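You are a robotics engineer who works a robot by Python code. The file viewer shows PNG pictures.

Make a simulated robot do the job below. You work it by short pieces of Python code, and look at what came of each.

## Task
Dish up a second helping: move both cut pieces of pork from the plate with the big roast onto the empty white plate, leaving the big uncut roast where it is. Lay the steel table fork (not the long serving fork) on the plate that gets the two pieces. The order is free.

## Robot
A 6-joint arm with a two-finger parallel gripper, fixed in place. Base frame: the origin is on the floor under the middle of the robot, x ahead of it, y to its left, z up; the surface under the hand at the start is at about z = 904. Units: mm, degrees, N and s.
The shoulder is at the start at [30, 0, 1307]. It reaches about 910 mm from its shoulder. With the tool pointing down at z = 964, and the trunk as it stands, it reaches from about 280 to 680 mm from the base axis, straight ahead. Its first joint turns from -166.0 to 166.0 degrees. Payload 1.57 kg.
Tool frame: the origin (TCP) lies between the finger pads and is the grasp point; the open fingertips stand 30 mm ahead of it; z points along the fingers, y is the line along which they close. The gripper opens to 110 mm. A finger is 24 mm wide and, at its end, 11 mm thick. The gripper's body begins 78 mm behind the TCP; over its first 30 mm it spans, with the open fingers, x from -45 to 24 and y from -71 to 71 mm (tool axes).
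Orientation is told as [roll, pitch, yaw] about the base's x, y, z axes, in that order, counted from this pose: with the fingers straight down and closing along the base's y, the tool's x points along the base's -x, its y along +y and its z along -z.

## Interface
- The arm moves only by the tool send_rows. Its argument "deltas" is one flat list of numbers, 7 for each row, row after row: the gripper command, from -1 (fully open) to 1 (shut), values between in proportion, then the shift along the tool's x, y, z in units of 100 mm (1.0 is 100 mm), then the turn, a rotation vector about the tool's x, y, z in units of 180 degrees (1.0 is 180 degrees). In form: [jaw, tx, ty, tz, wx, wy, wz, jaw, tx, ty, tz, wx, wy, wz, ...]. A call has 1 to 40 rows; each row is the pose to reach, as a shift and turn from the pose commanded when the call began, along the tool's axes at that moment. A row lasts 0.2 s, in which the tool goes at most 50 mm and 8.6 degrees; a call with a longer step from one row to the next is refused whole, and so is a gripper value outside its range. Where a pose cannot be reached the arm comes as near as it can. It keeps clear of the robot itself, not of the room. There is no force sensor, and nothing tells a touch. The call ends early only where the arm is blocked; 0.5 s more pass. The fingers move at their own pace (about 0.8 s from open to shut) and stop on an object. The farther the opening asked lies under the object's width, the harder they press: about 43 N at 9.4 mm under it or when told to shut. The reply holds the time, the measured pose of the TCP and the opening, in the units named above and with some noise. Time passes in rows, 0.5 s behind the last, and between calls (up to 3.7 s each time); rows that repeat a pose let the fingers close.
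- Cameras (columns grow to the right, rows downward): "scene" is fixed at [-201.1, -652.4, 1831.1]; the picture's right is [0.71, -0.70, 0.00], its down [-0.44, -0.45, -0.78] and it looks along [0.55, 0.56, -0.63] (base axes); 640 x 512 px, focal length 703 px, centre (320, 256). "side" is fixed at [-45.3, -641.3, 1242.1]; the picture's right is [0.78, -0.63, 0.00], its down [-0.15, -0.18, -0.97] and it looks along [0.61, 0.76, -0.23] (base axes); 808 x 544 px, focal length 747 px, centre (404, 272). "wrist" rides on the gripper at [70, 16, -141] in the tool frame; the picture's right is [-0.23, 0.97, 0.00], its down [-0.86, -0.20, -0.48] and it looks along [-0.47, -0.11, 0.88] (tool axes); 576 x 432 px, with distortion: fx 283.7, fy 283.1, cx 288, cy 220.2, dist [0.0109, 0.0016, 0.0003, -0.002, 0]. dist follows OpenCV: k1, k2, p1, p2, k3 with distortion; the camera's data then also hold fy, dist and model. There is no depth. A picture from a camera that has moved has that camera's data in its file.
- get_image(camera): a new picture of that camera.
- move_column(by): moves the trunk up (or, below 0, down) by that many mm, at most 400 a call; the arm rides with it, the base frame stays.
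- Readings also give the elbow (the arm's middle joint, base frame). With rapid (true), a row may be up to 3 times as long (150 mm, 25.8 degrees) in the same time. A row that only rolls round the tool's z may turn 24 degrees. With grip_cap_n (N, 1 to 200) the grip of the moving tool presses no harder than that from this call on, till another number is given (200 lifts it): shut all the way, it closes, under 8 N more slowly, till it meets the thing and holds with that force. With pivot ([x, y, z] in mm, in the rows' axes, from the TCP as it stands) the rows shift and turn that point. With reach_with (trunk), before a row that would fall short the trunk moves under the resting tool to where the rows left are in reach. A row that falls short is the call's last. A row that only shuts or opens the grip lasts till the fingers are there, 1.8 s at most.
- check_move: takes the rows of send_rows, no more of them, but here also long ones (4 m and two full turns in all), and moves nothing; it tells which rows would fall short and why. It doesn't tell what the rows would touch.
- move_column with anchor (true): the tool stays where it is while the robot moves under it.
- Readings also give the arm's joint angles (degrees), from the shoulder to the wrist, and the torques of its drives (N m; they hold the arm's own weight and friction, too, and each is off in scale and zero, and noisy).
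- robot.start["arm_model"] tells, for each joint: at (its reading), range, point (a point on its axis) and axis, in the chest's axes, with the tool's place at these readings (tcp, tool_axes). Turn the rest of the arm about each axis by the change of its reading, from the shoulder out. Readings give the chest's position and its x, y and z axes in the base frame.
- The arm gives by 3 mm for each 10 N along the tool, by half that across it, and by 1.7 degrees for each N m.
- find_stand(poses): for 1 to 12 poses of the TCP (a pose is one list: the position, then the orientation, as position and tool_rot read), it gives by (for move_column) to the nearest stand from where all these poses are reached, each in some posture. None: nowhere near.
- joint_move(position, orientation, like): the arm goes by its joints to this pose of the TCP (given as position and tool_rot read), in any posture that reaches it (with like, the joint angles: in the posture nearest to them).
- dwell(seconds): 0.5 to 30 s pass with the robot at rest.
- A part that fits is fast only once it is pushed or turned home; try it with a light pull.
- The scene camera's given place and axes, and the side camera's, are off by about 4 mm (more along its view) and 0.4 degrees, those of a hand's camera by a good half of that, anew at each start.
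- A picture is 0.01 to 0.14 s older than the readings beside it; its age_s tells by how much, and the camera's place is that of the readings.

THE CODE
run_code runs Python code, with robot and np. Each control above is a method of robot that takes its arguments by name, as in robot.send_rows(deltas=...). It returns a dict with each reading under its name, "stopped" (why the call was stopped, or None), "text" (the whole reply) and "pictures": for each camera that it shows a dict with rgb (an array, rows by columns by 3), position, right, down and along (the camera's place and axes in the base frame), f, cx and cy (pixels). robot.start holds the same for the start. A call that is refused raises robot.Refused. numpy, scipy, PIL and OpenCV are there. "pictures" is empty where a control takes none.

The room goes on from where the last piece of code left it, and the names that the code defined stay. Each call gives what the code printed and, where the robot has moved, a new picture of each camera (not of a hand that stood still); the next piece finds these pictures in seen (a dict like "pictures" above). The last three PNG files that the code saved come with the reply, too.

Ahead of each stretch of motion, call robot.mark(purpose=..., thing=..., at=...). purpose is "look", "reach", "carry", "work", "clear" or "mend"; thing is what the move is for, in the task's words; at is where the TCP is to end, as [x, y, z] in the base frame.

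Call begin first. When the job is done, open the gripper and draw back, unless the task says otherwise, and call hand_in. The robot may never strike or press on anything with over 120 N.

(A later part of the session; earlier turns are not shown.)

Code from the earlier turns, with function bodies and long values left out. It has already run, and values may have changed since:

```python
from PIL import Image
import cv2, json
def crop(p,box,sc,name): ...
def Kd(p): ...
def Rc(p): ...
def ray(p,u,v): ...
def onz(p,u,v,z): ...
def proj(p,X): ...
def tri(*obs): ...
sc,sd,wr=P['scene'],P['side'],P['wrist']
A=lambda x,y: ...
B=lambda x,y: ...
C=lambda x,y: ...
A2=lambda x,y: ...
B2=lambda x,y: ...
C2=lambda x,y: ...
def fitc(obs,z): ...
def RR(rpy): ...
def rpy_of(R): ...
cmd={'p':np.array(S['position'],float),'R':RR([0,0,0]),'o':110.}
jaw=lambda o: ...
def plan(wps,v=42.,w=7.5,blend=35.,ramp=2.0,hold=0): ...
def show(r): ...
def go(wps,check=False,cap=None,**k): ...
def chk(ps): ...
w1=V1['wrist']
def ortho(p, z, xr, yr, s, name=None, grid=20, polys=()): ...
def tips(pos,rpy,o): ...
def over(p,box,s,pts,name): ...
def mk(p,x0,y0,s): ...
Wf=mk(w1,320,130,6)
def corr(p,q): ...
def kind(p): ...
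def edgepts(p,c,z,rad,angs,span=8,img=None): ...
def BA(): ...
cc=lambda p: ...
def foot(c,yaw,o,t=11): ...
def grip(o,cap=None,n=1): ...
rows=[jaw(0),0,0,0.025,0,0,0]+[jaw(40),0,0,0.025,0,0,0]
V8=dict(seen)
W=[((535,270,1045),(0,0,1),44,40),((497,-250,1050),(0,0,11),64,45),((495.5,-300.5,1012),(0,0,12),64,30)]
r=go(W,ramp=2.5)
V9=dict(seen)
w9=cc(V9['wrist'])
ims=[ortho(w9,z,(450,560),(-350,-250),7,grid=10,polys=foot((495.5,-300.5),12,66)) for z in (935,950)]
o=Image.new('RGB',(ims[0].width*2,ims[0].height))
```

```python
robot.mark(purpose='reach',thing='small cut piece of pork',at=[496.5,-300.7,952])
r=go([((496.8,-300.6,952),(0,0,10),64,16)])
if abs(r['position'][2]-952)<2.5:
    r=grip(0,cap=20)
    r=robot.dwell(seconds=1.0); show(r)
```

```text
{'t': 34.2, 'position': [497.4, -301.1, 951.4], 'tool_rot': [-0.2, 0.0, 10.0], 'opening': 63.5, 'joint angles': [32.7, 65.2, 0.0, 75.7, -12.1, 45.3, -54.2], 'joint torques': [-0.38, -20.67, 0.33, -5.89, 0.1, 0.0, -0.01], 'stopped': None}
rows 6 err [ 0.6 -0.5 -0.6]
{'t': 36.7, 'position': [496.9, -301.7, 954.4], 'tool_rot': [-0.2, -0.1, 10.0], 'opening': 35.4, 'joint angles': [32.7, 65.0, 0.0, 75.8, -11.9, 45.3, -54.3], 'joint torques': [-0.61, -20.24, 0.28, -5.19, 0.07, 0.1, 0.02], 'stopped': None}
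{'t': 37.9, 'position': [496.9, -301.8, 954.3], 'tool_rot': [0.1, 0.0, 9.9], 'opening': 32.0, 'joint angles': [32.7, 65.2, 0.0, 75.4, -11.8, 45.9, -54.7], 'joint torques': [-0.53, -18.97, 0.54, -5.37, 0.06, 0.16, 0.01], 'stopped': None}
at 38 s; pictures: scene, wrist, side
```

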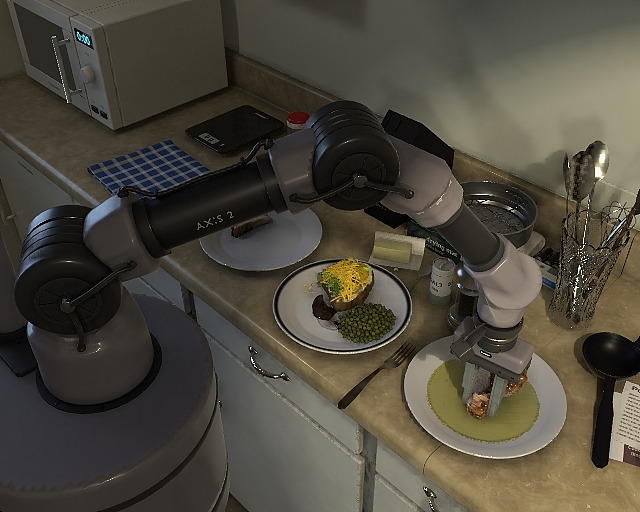

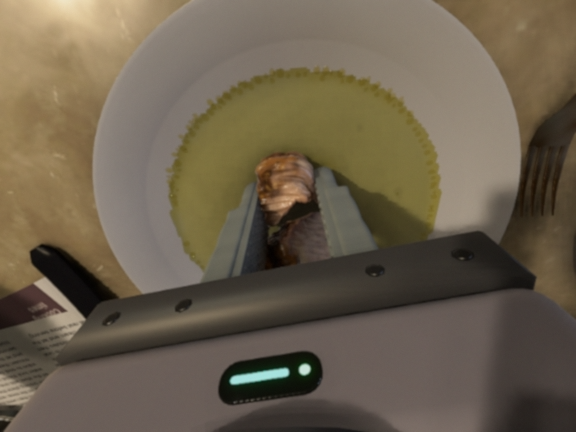

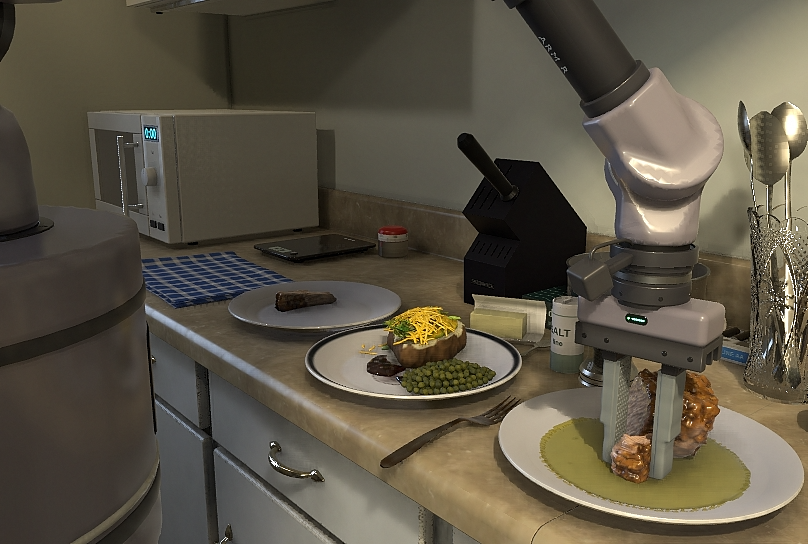

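```python
V10=dict(seen); r10=r
crop(V10['wrist'],(220,130,370,280),7,'a.png')
crop(V10['side'],(585,385,725,495),9,'b.png')
crop(V10['scene'],(450,360,530,430),12,'c.png')
```

```text
at 38 s; pictures: a.png, b.png, c.png
```

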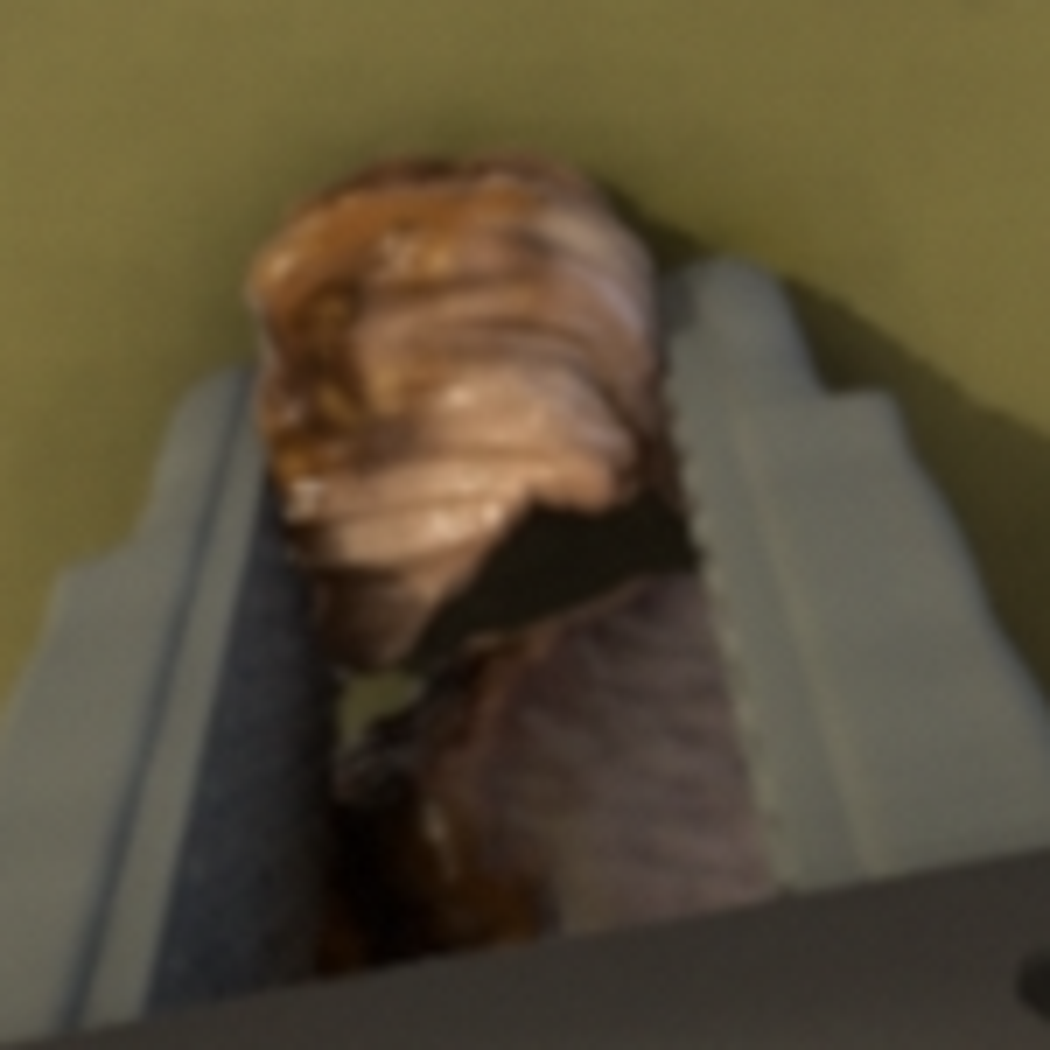

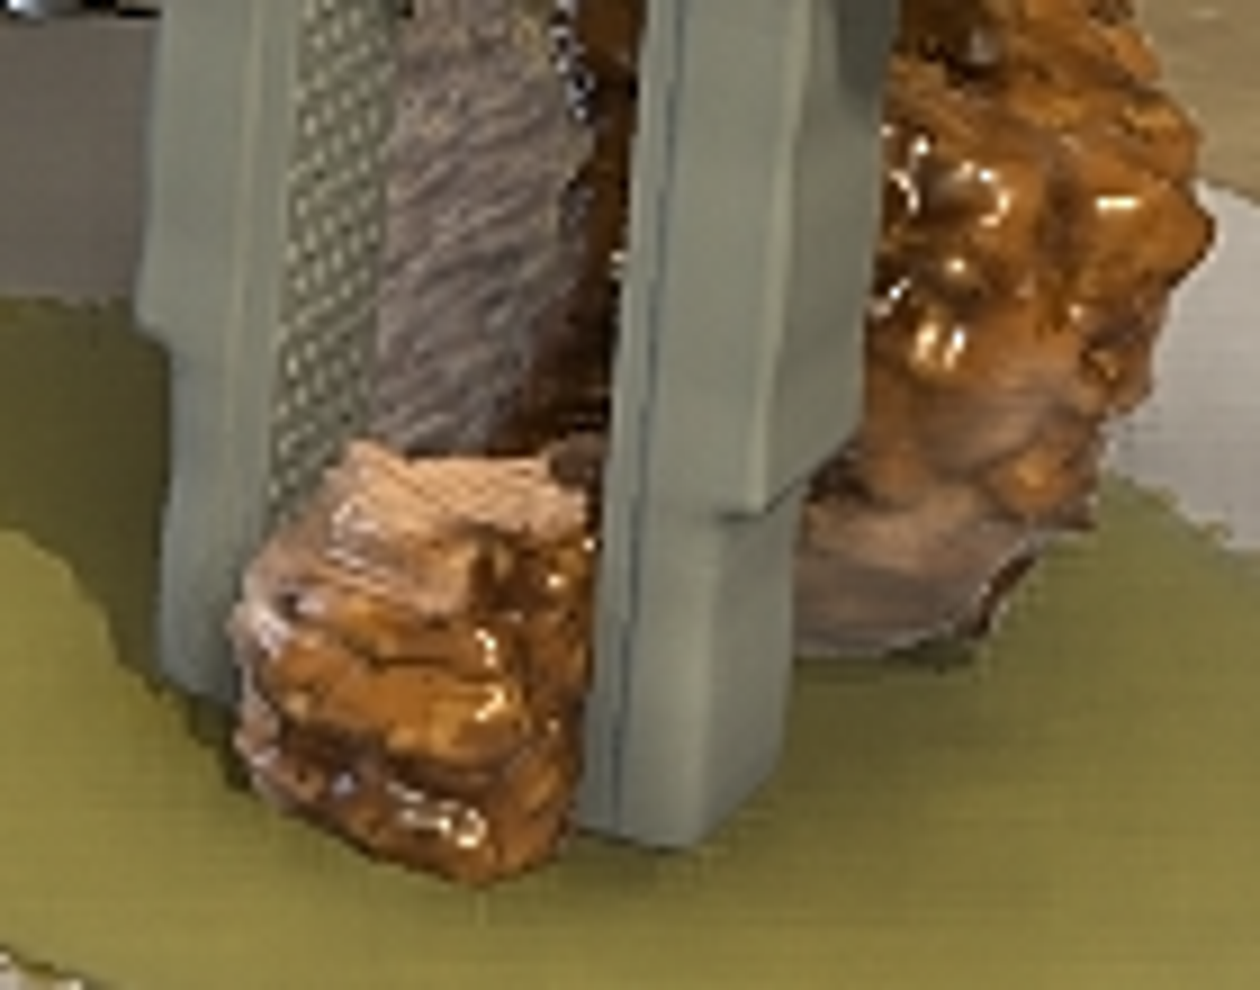

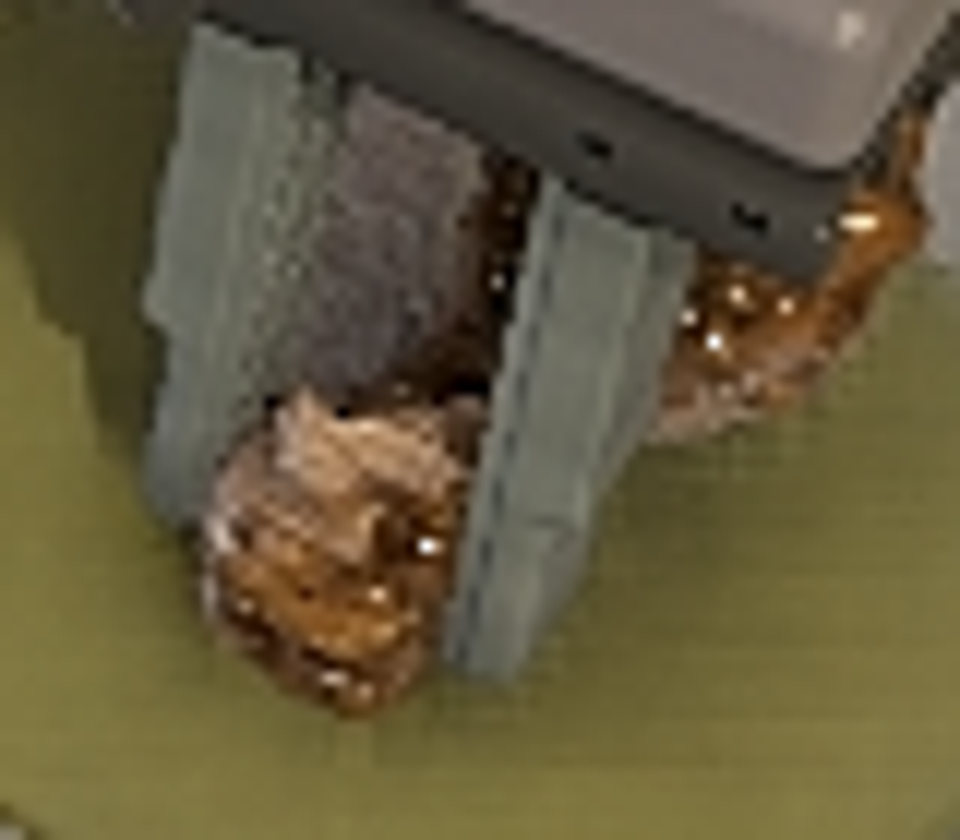

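```python
robot.mark(purpose='carry',thing='small cut piece of pork',at=[543,302,953])
r=go([((491,-301,972),(0,0,10),0,10),((488,-298,1020),(0,0,10),0,20)],cap=14)
```

```text
{'t': 40.4, 'position': [488.0, -299.2, 1020.4], 'tool_rot': [0.1, -0.1, 9.9], 'opening': 31.6, 'joint angles': [33.1, 55.8, 0.0, 81.0, -13.0, 50.3, -56.3], 'joint torques': [-1.24, -19.54, 0.68, -6.48, -0.06, 0.15, -0.01], 'stopped': None}
rows 7 err [ 0.  -1.2  0.4]
at 40 s; pictures: scene, wrist, side
```

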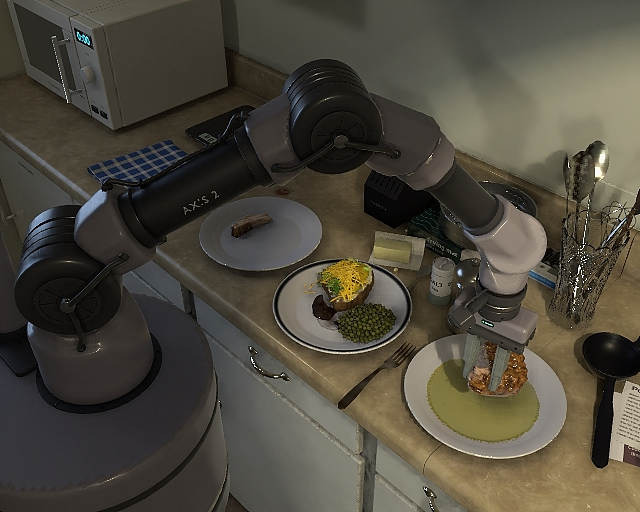

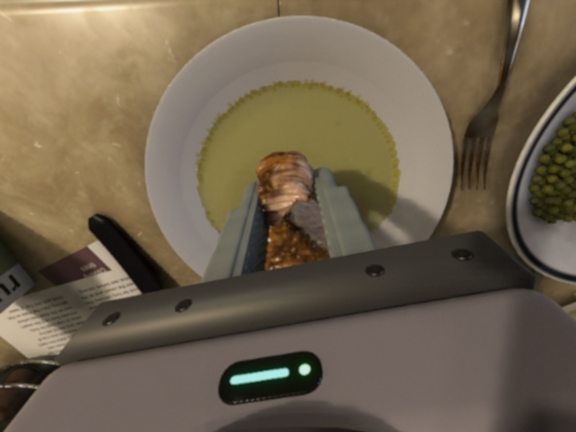

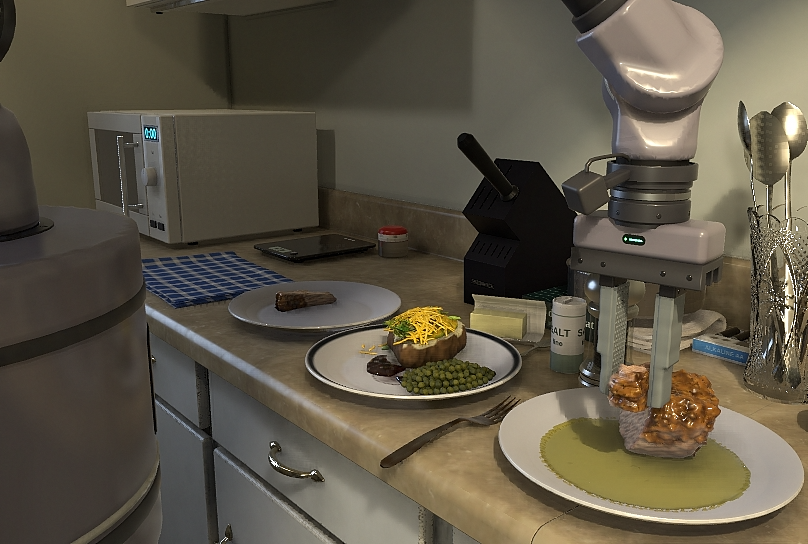

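```python
V11=dict(seen); r11=r
ortho(cc(V8['wrist']),930,(400,690),(150,440),3.5,'a.png',polys=foot((540,302),85,64))
T=tips(r['position'],r['tool_rot'],r['opening']+2.3)
over(cc(V11['side']),(585,345,695,430),10,T,'b.png')
W=[((488,-240,1050),(0,0,16),0,35),((534,255,1050),(0,0,81),0,40),((540,301,1000),(0,0,85),0,30),((540,301,952),(0,0,85),0,14)]
rows,Z,_=plan(W,ramp=3); print(len(rows),np.abs(np.diff(Z[:,:3],axis=0)).max(0))
```

```text
23 [ 3.70059759 39.82164799 19.19402476]
at 40 s; pictures: a.png, b.png
```

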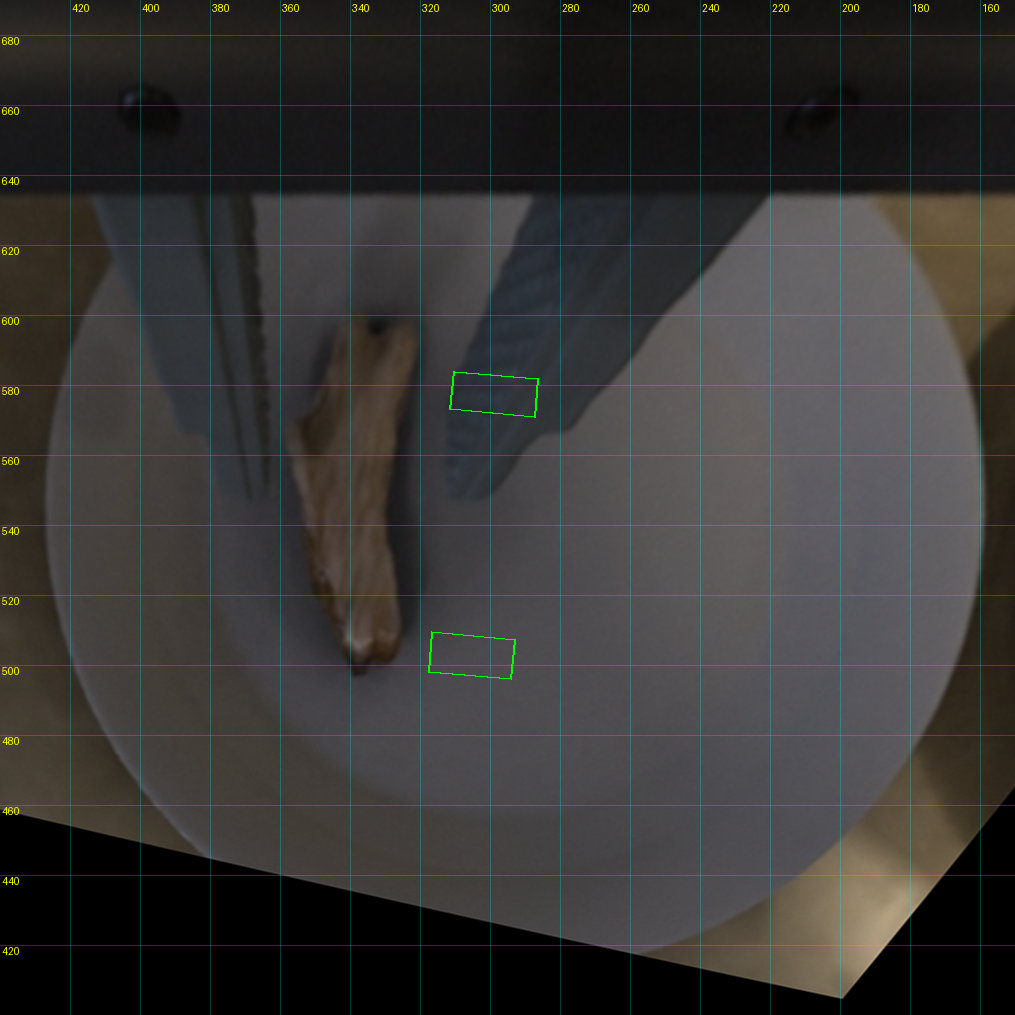

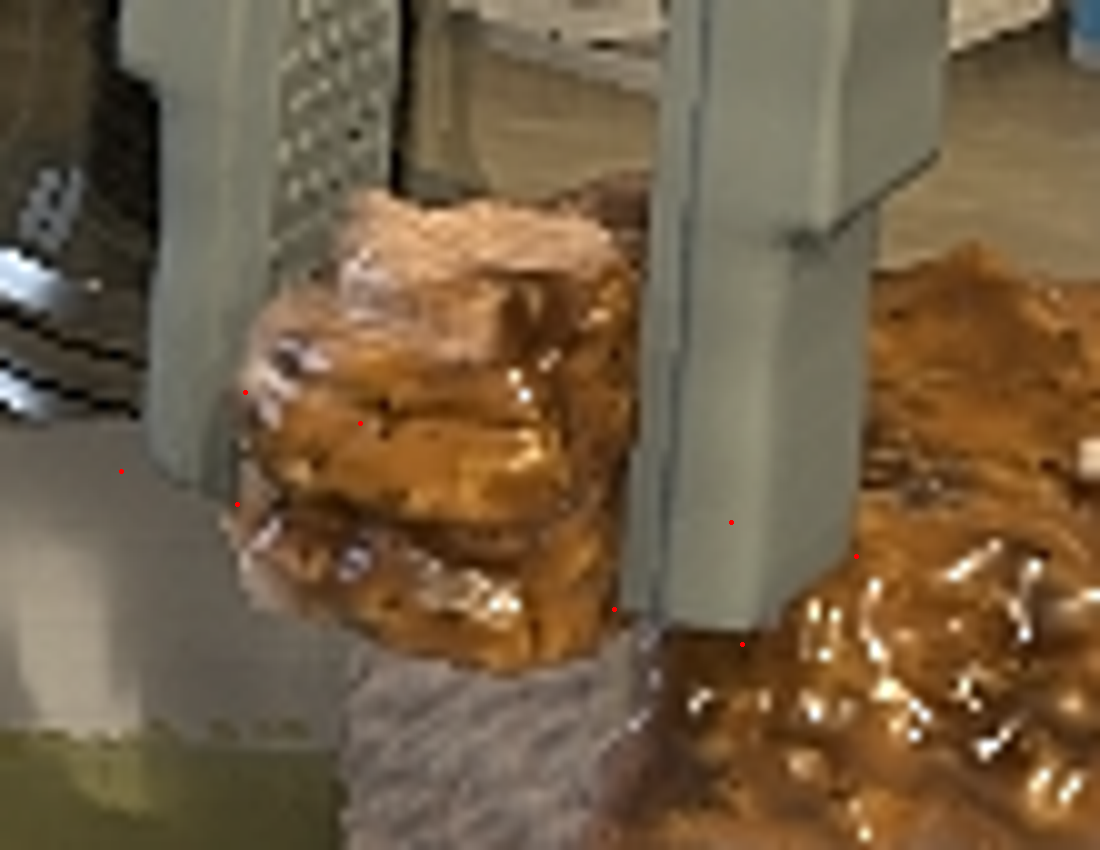

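```python
robot.mark(purpose='carry',thing='small cut piece of pork',at=[542,299,952])
W=[((488,-240,1050),(0,0,16),0,35),((536,253,1050),(0,0,84),0,40),((542,299,1000),(0,0,88),0,30),((542,299,951.5),(0,0,88),0,14)]
r=go(W,ramp=3)
```

```text
{'t': 45.3, 'position': [543.7, 297.1, 954.1], 'tool_rot': [0.2, 0.1, 88.1], 'opening': 31.5, 'joint angles': [-30.1, 71.0, 0.0, 61.7, -14.7, 55.5, -72.8], 'joint torques': [-0.81, -20.3, 0.83, -6.12, 0.02, -0.05, -0.01], 'stopped': None}
rows 23 err [ 1.7 -1.9  2.6]
at 45 s; pictures: scene, wrist, side
```

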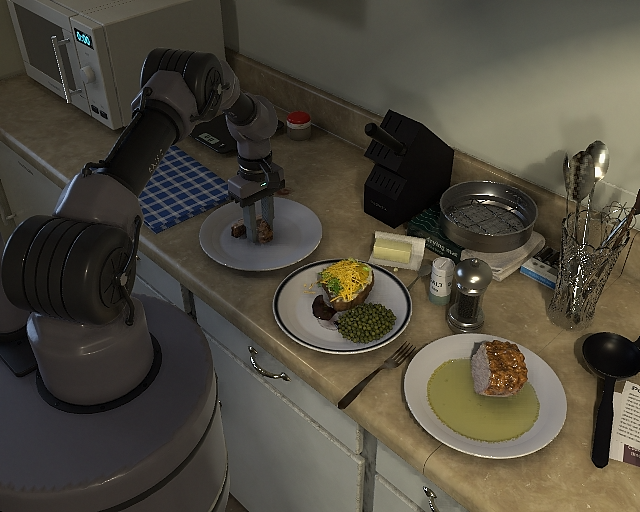

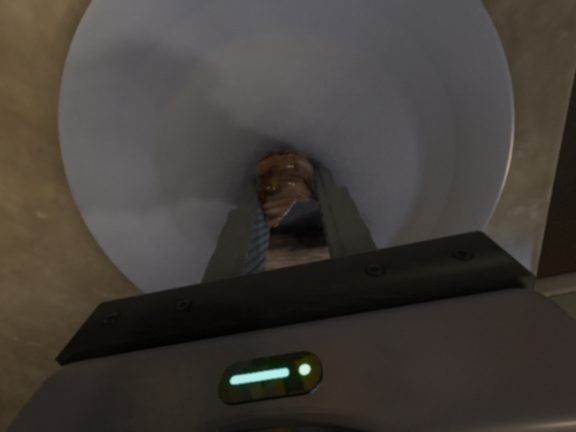

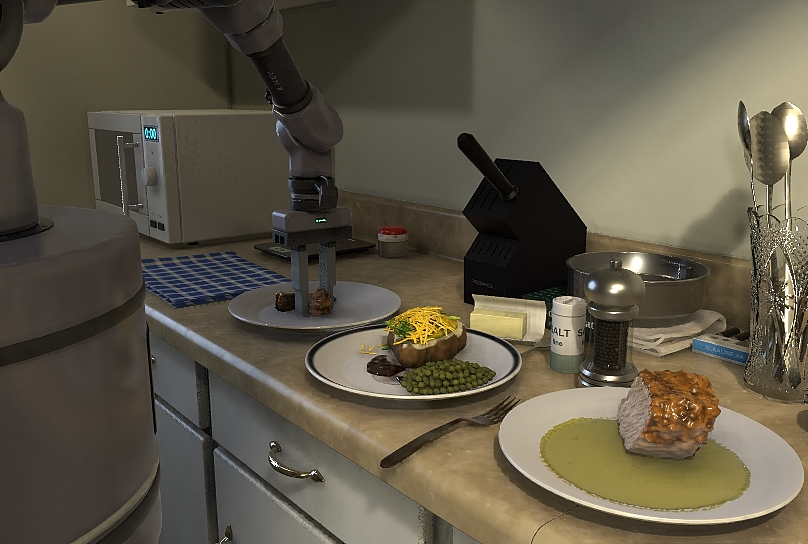

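```python
V12=dict(seen); r12=r
def strip(ps,z,xr,yr,s,name,gain=1.4,polys=()):
    ims=[ortho(cc(p),z,xr,yr,s,grid=10,polys=polys) for p in ps]
    o=Image.new('RGB',(sum(i.width for i in ims),ims[0].height)); x=0
    for i in ims: o.paste(i,(x,0)); x+=i.width
    Image.fromarray(np.clip(np.asarray(o)*gain,0,255).astype(np.uint8)).save(name)
strip([w1,V11['wrist'],wr,V12['scene'],V12['side']],915,(325,545),(-165,-105),5,'a.png')
crop(V12['side'],(370,385,530,480),8,'b.png')
```

```text
at 45 s; pictures: a.png, b.png
```

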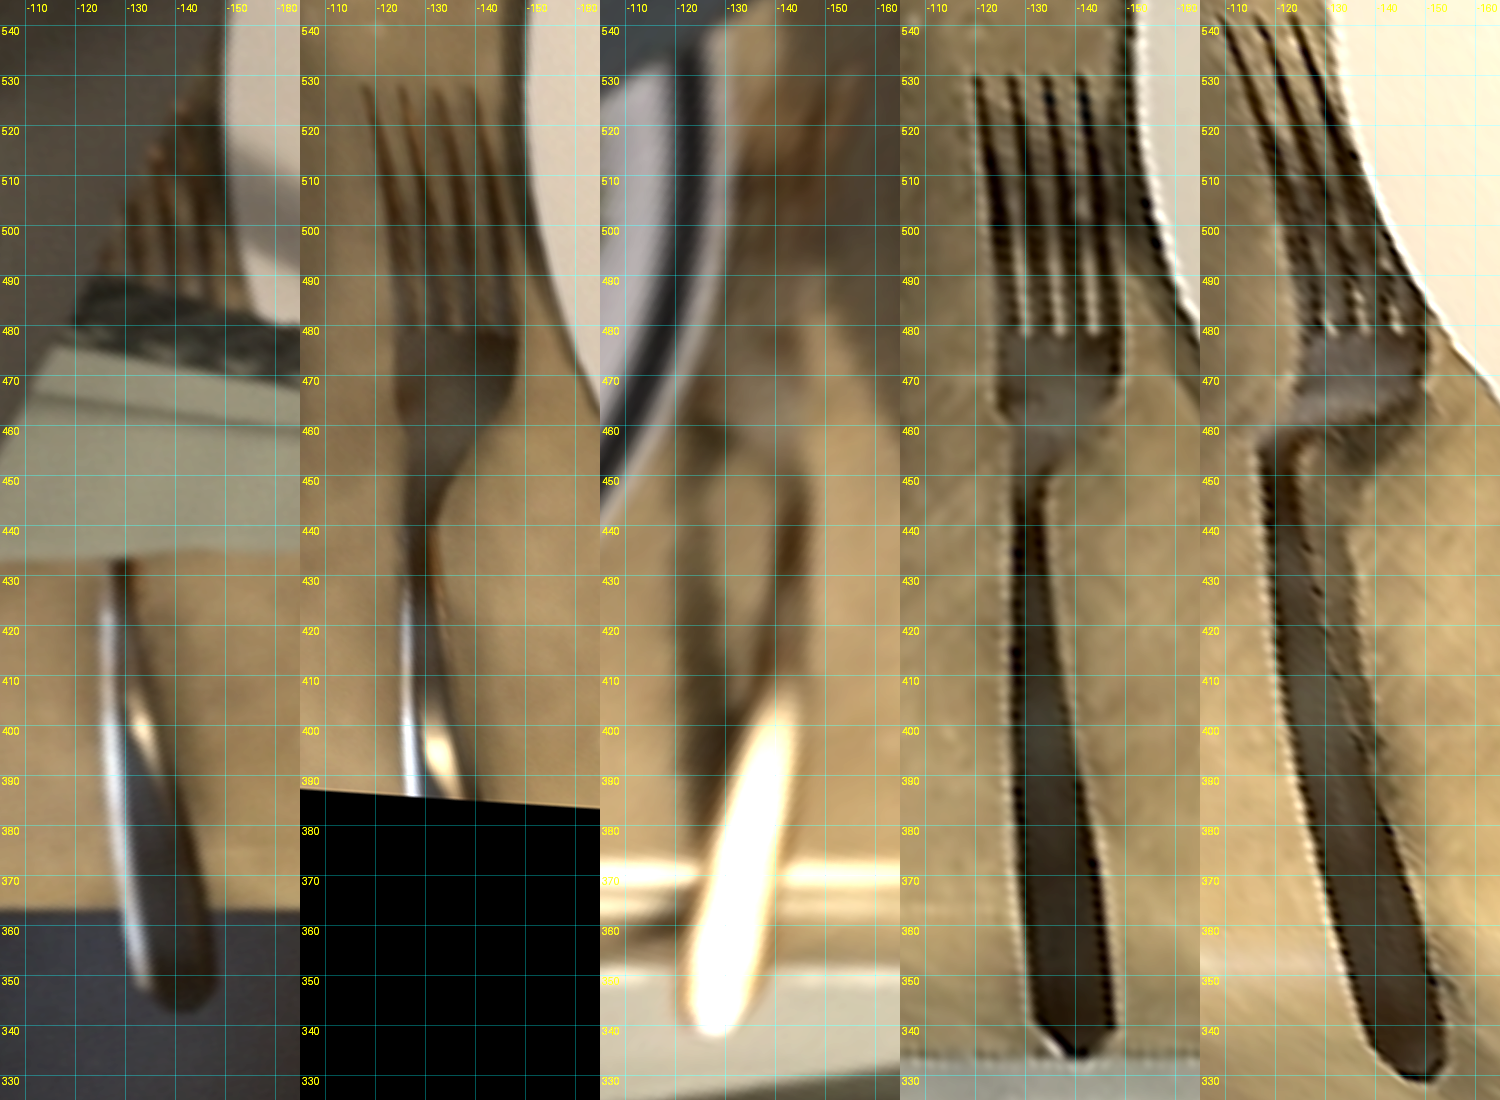

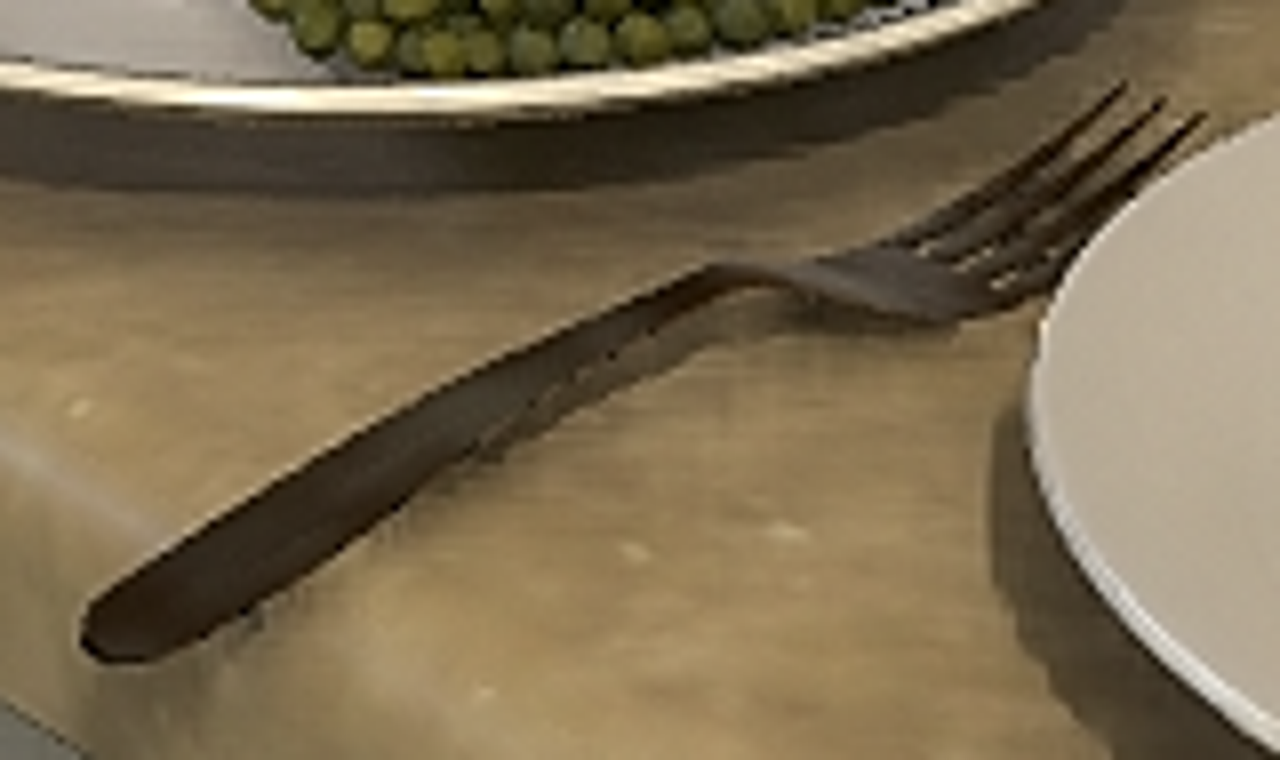

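```python
Sf=mk(sd,370,385,8)
def tc(*obs): return tri(*[(cc(p),u,v) for p,u,v in obs])
print('speck1',tc(Wf(490,265),Sf(788,532)))
print('speck2',tc(Wf(615,232),Sf(635,550)))
# counter height by plane matching between pairs of pictures
def gray(p,z,xr,yr,s=2):
    xs=np.arange(xr[1],xr[0],-1/s); ys=np.arange(yr[1],yr[0],-1/s); X,Y=np.meshgrid(xs,ys,indexing='ij')
    uv=proj(cc(p),np.c_[X.ravel(),Y.ravel(),np.full(X.size,z)]).reshape(*X.shape,2).astype(np.float32)
    g=cv2.remap(np.asarray(p['rgb']).astype(np.float32).mean(2),uv[...,0],uv[...,1],cv2.INTER_CUBIC)
    g=cv2.GaussianBlur(g,(0,0),2)-cv2.GaussianBlur(g,(0,0),10); return (g-g.mean())/g.std()
for nm,a,b,xr,yr in [('w1-side',w1,sd,(385,425),(-190,-150)),('w9-side',V9['wrist'],sd,(392,425),(-190,-150)),('w1-scene',w1,sc,(385,425),(-190,-150)),('w9-scene',V9['wrist'],sc,(385,450),(-480,-420)),('w9-w11',V9['wrist'],V10['wrist'],(420,520),(-500,-450))]:
    zs=np.arange(900,922,.5); c=[(gray(a,z,xr,yr)*gray(b,z,xr,yr)).mean() for z in zs]; print(nm,zs[np.argmax(c)],round(max(c),2))
ims=[]
for z in (911,919,923):
    for p in (w1,V11['wrist'],wr,V12['side']):
        ims.append(ortho(cc(p),z,(380,470),(-155,-115),8,grid=10))
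o=Image.new('RGB',(320*4,720*2))
for i,im in enumerate(ims[4:]): o.paste(im,((i%4)*320,(i//4)*720))
Image.fromarray(np.clip(np.asarray(o)*1.3,0,255).astype(np.uint8)).save('a.png')
```

```text
speck1 (array([ 414. , -174. ,  912.7]), [0.2, 0.2])
speck2 (array([ 396.3, -166.3,  913. ]), [0.2, 0.2])
w1-side 912.5 0.89
w9-side 912.5 0.83
w1-scene 911.5 0.89
w9-scene 910.0 0.17
w9-w11 911.0 0.18
at 45 s; pictures: a.png
```

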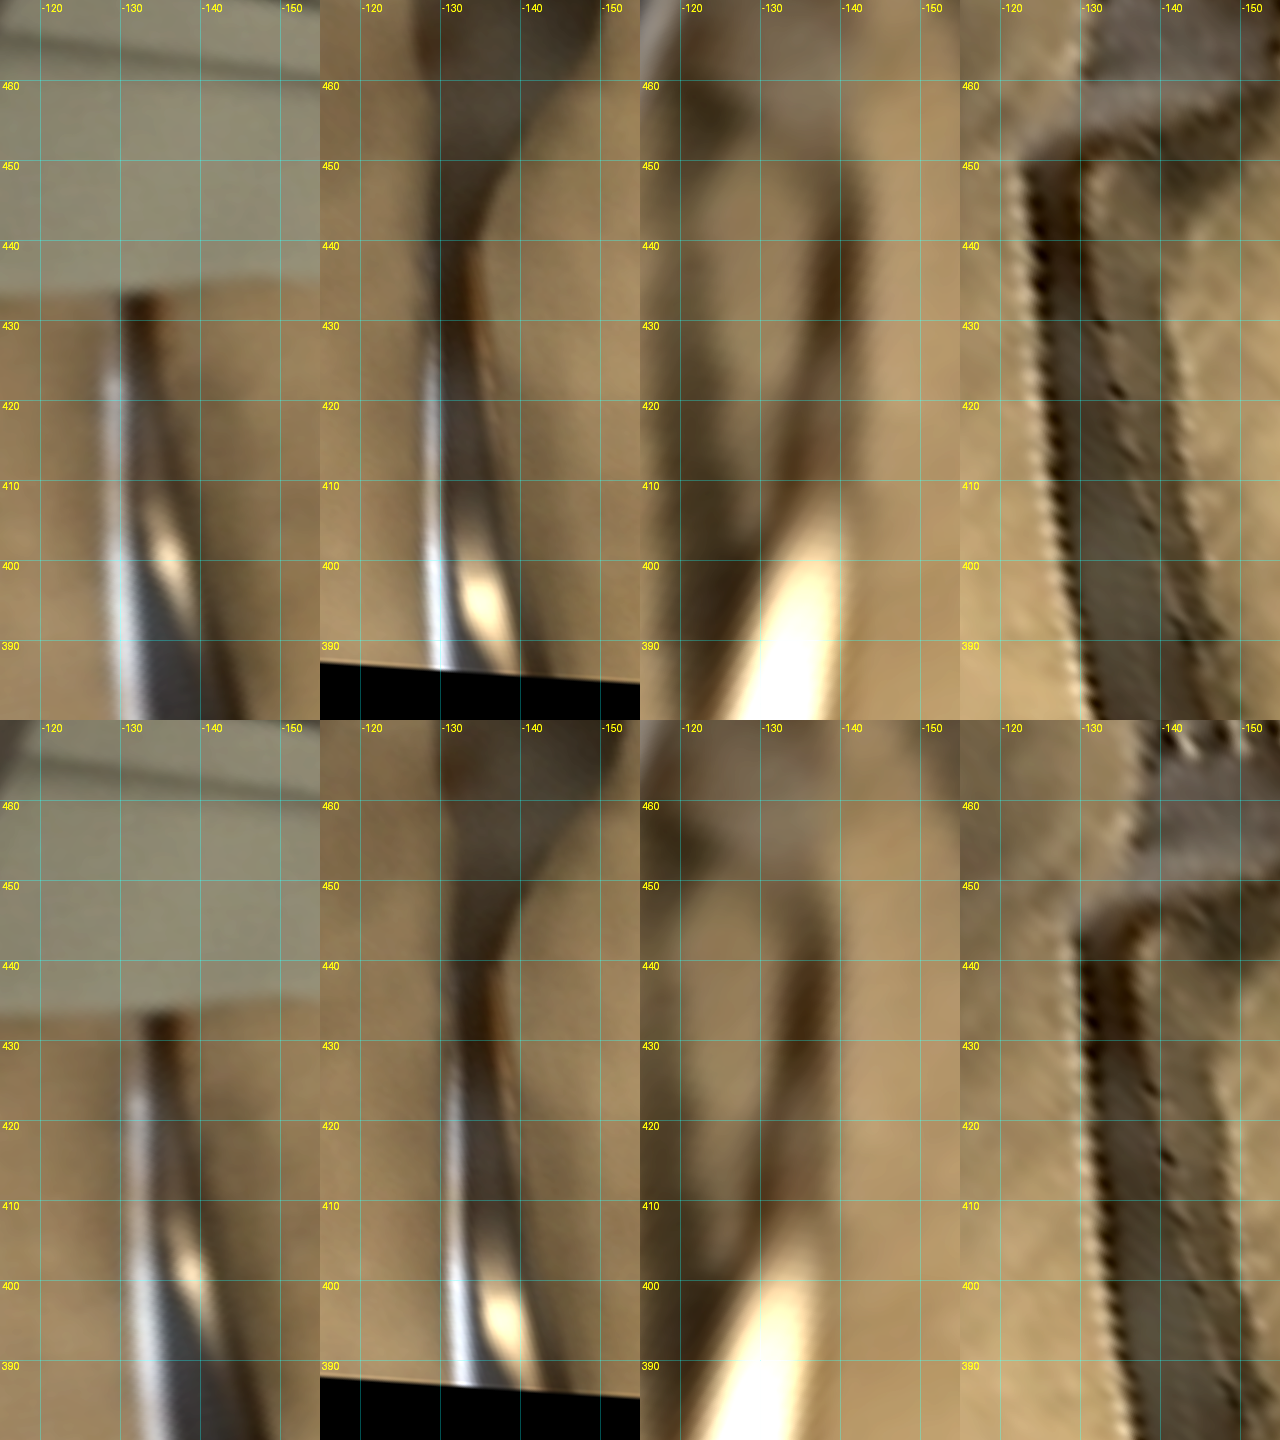

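```python
robot.mark(purpose='clear',thing='small cut piece of pork',at=[542,299,1005])
r=grip(66)
if r['opening']>60:
    r=go([((542,299,1005),(0,0,88),66,25)],ramp=1.5)
```

```text
{'t': 46.0, 'position': [542.3, 298.2, 952.7], 'tool_rot': [0.2, 0.1, 88.1], 'opening': 66.2, 'joint angles': [-30.2, 71.1, 0.0, 61.7, -14.6, 55.3, -72.6], 'joint torques': [-0.55, -21.99, 0.41, -6.28, 0.07, -0.03, -0.04], 'stopped': None}
{'t': 47.2, 'position': [541.5, 298.5, 1005.8], 'tool_rot': [0.1, 0.0, 88.1], 'opening': 66.2, 'joint angles': [-30.3, 64.6, 0.0, 64.7, -15.9, 59.4, -73.8], 'joint torques': [0.07, -20.93, 0.77, -6.73, -0.03, 0.09, -0.01], 'stopped': None}
rows 4 err [-0.5 -0.5  0.8]
at 47 s; pictures: scene, wrist, side
```

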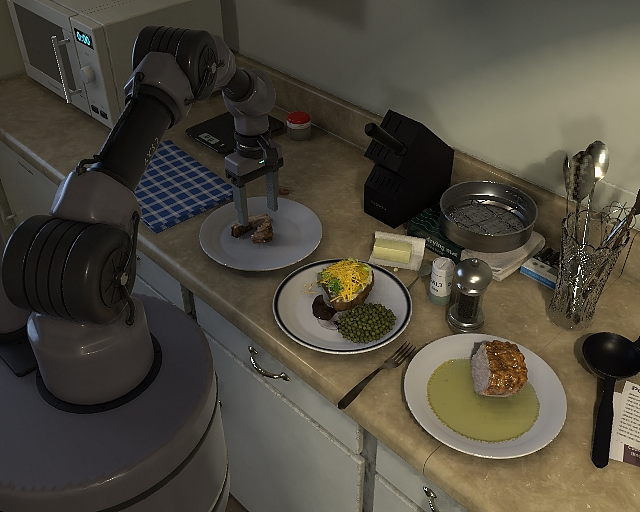

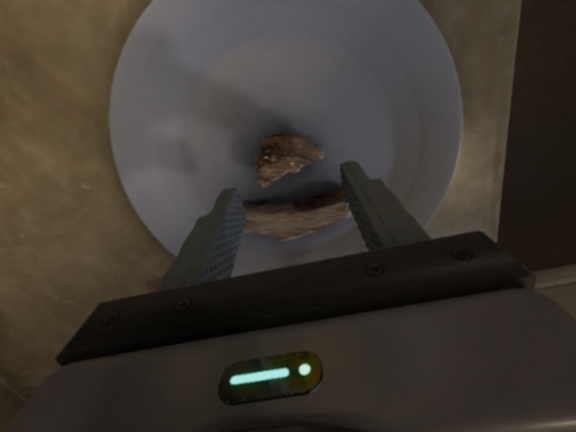

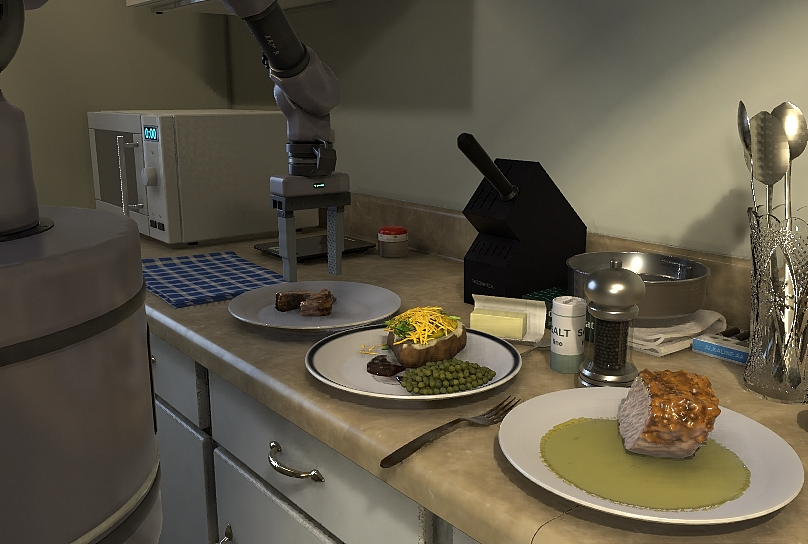

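```python
V13=dict(seen); r13=r
robot.mark(purpose='reach',thing='steel table fork',at=[431,-135,945])
W=[((527,245,1042),(0,0,76),58,38),((438,-105,1035),(0,0,4),28,42),((431,-135,990),(0,0,0),28,28),((431,-135,945),(0,0,0),28,14)]
r=go(W,ramp=2.5)
```

```text
{'t': 51.8, 'position': [432.1, -136.3, 947.0], 'tool_rot': [0.2, 0.1, -0.3], 'opening': 33.4, 'joint angles': [18.7, 53.5, 0.0, 109.6, -4.5, 19.8, -24.0], 'joint torques': [-0.69, -16.55, 0.85, -3.78, 0.0, 0.2, -0.01], 'stopped': None}
rows 20 err [ 1.1 -1.3  2. ]
at 52 s; pictures: scene, wrist, side
```

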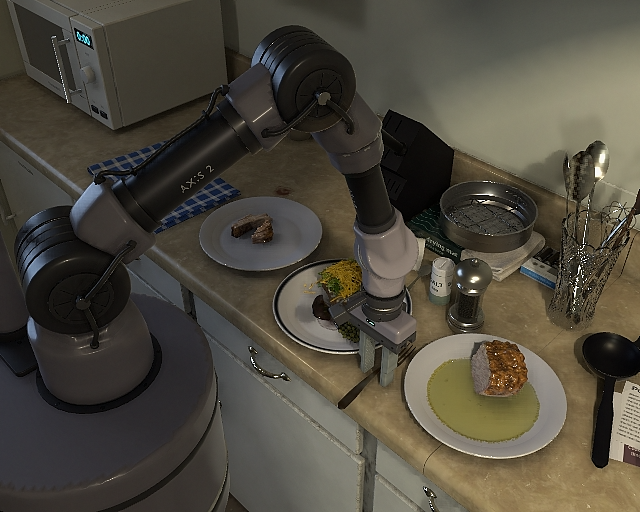

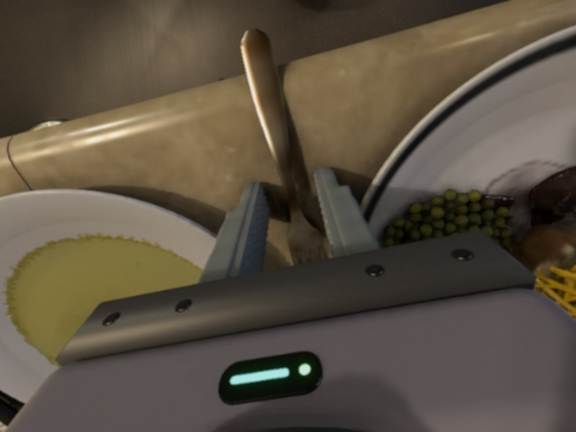

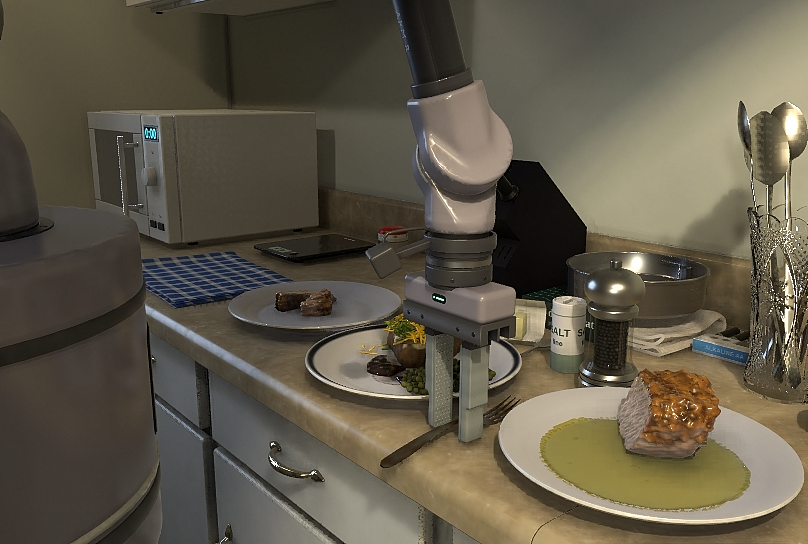

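```python
V14=dict(seen); r14=r
T=tips(r['position'],r['tool_rot'],r['opening']+2.3); T2=T.copy(); T2[:,2]=912.5
over(cc(V14['side']),(400,390,520,465),10,np.r_[T,T2],'a.png')
strip([V14['wrist']],922,(330,500),(-175,-95),6,'b.png',gain=1.2,polys=foot(r['position'],r['tool_rot'][2],r['opening']))
ortho(cc(V13['wrist']),930,(400,690),(150,440),3.5,'c.png')
```

```text
at 52 s; pictures: a.png, b.png, c.png
```

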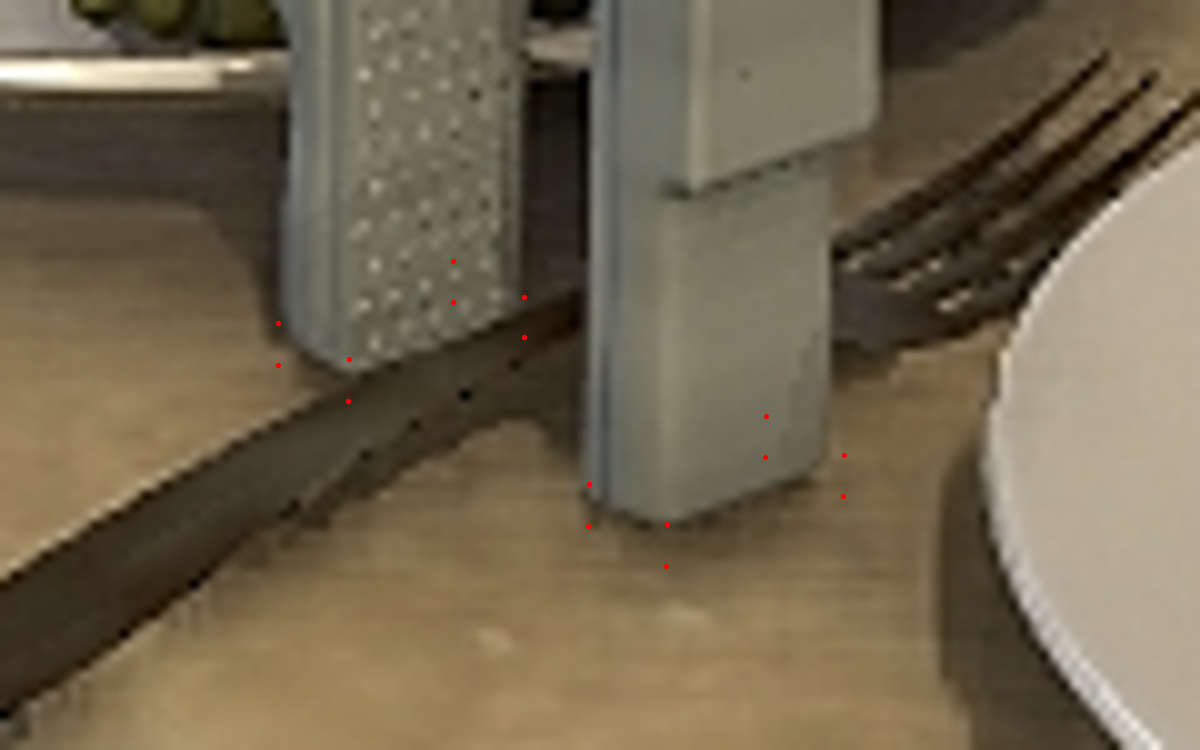

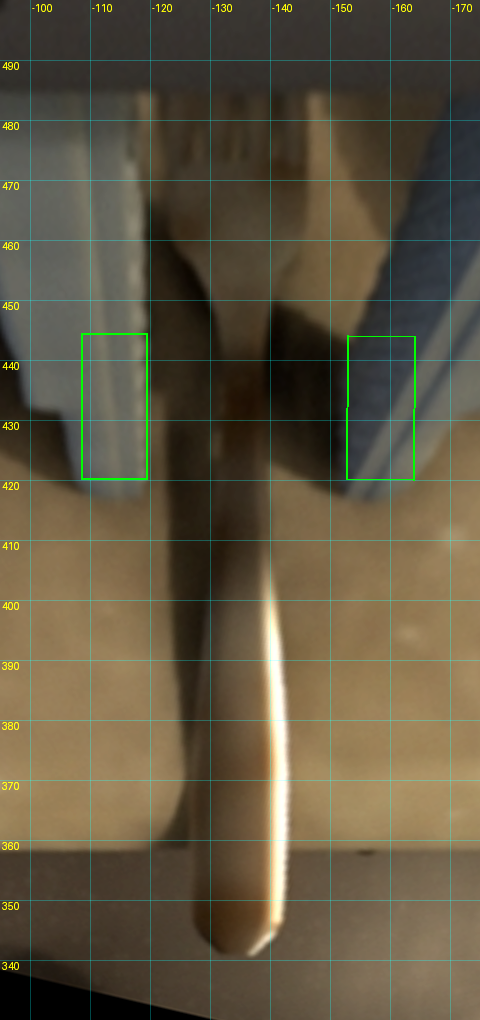

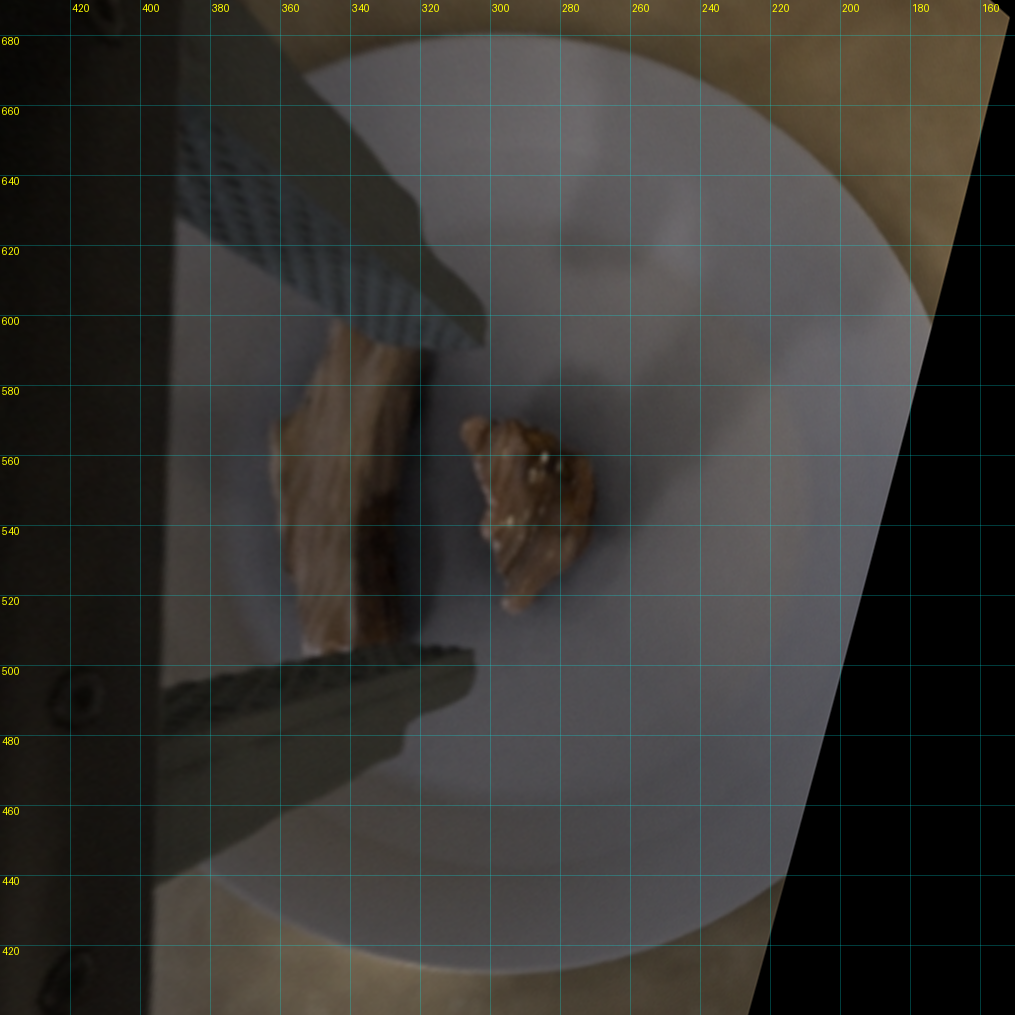

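```python
robot.mark(purpose='reach',thing='steel table fork',at=[431,-135,945])
r=grip(0,cap=200)
if 2<r['opening']<14:
    robot.mark(purpose='carry',thing='steel table fork',at=[537,240,958])
    r=go([((431,-135,965),(0,0,0),0,12),((432,-133,1010),(0,0,0),0,22)])
```

```text
{'t': 52.4, 'position': [432.2, -136.2, 946.9], 'tool_rot': [0.2, 0.1, -0.3], 'opening': 7.8, 'joint angles': [18.7, 53.5, 0.0, 109.6, -4.5, 19.8, -24.0], 'joint torques': [-0.53, -17.05, 0.59, -3.14, 0.08, 0.06, 0.02], 'stopped': None}
{'t': 54.0, 'position': [431.7, -132.8, 1010.4], 'tool_rot': [0.2, 0.1, -0.3], 'opening': 7.8, 'joint angles': [18.3, 43.8, 0.0, 112.7, -6.6, 27.5, -25.4], 'joint torques': [-0.3, -16.11, 0.59, -4.81, 0.14, 0.17, -0.01], 'stopped': None}
rows 6 err [-0.3  0.2  0.4]
at 54 s; pictures: scene, wrist, side
```

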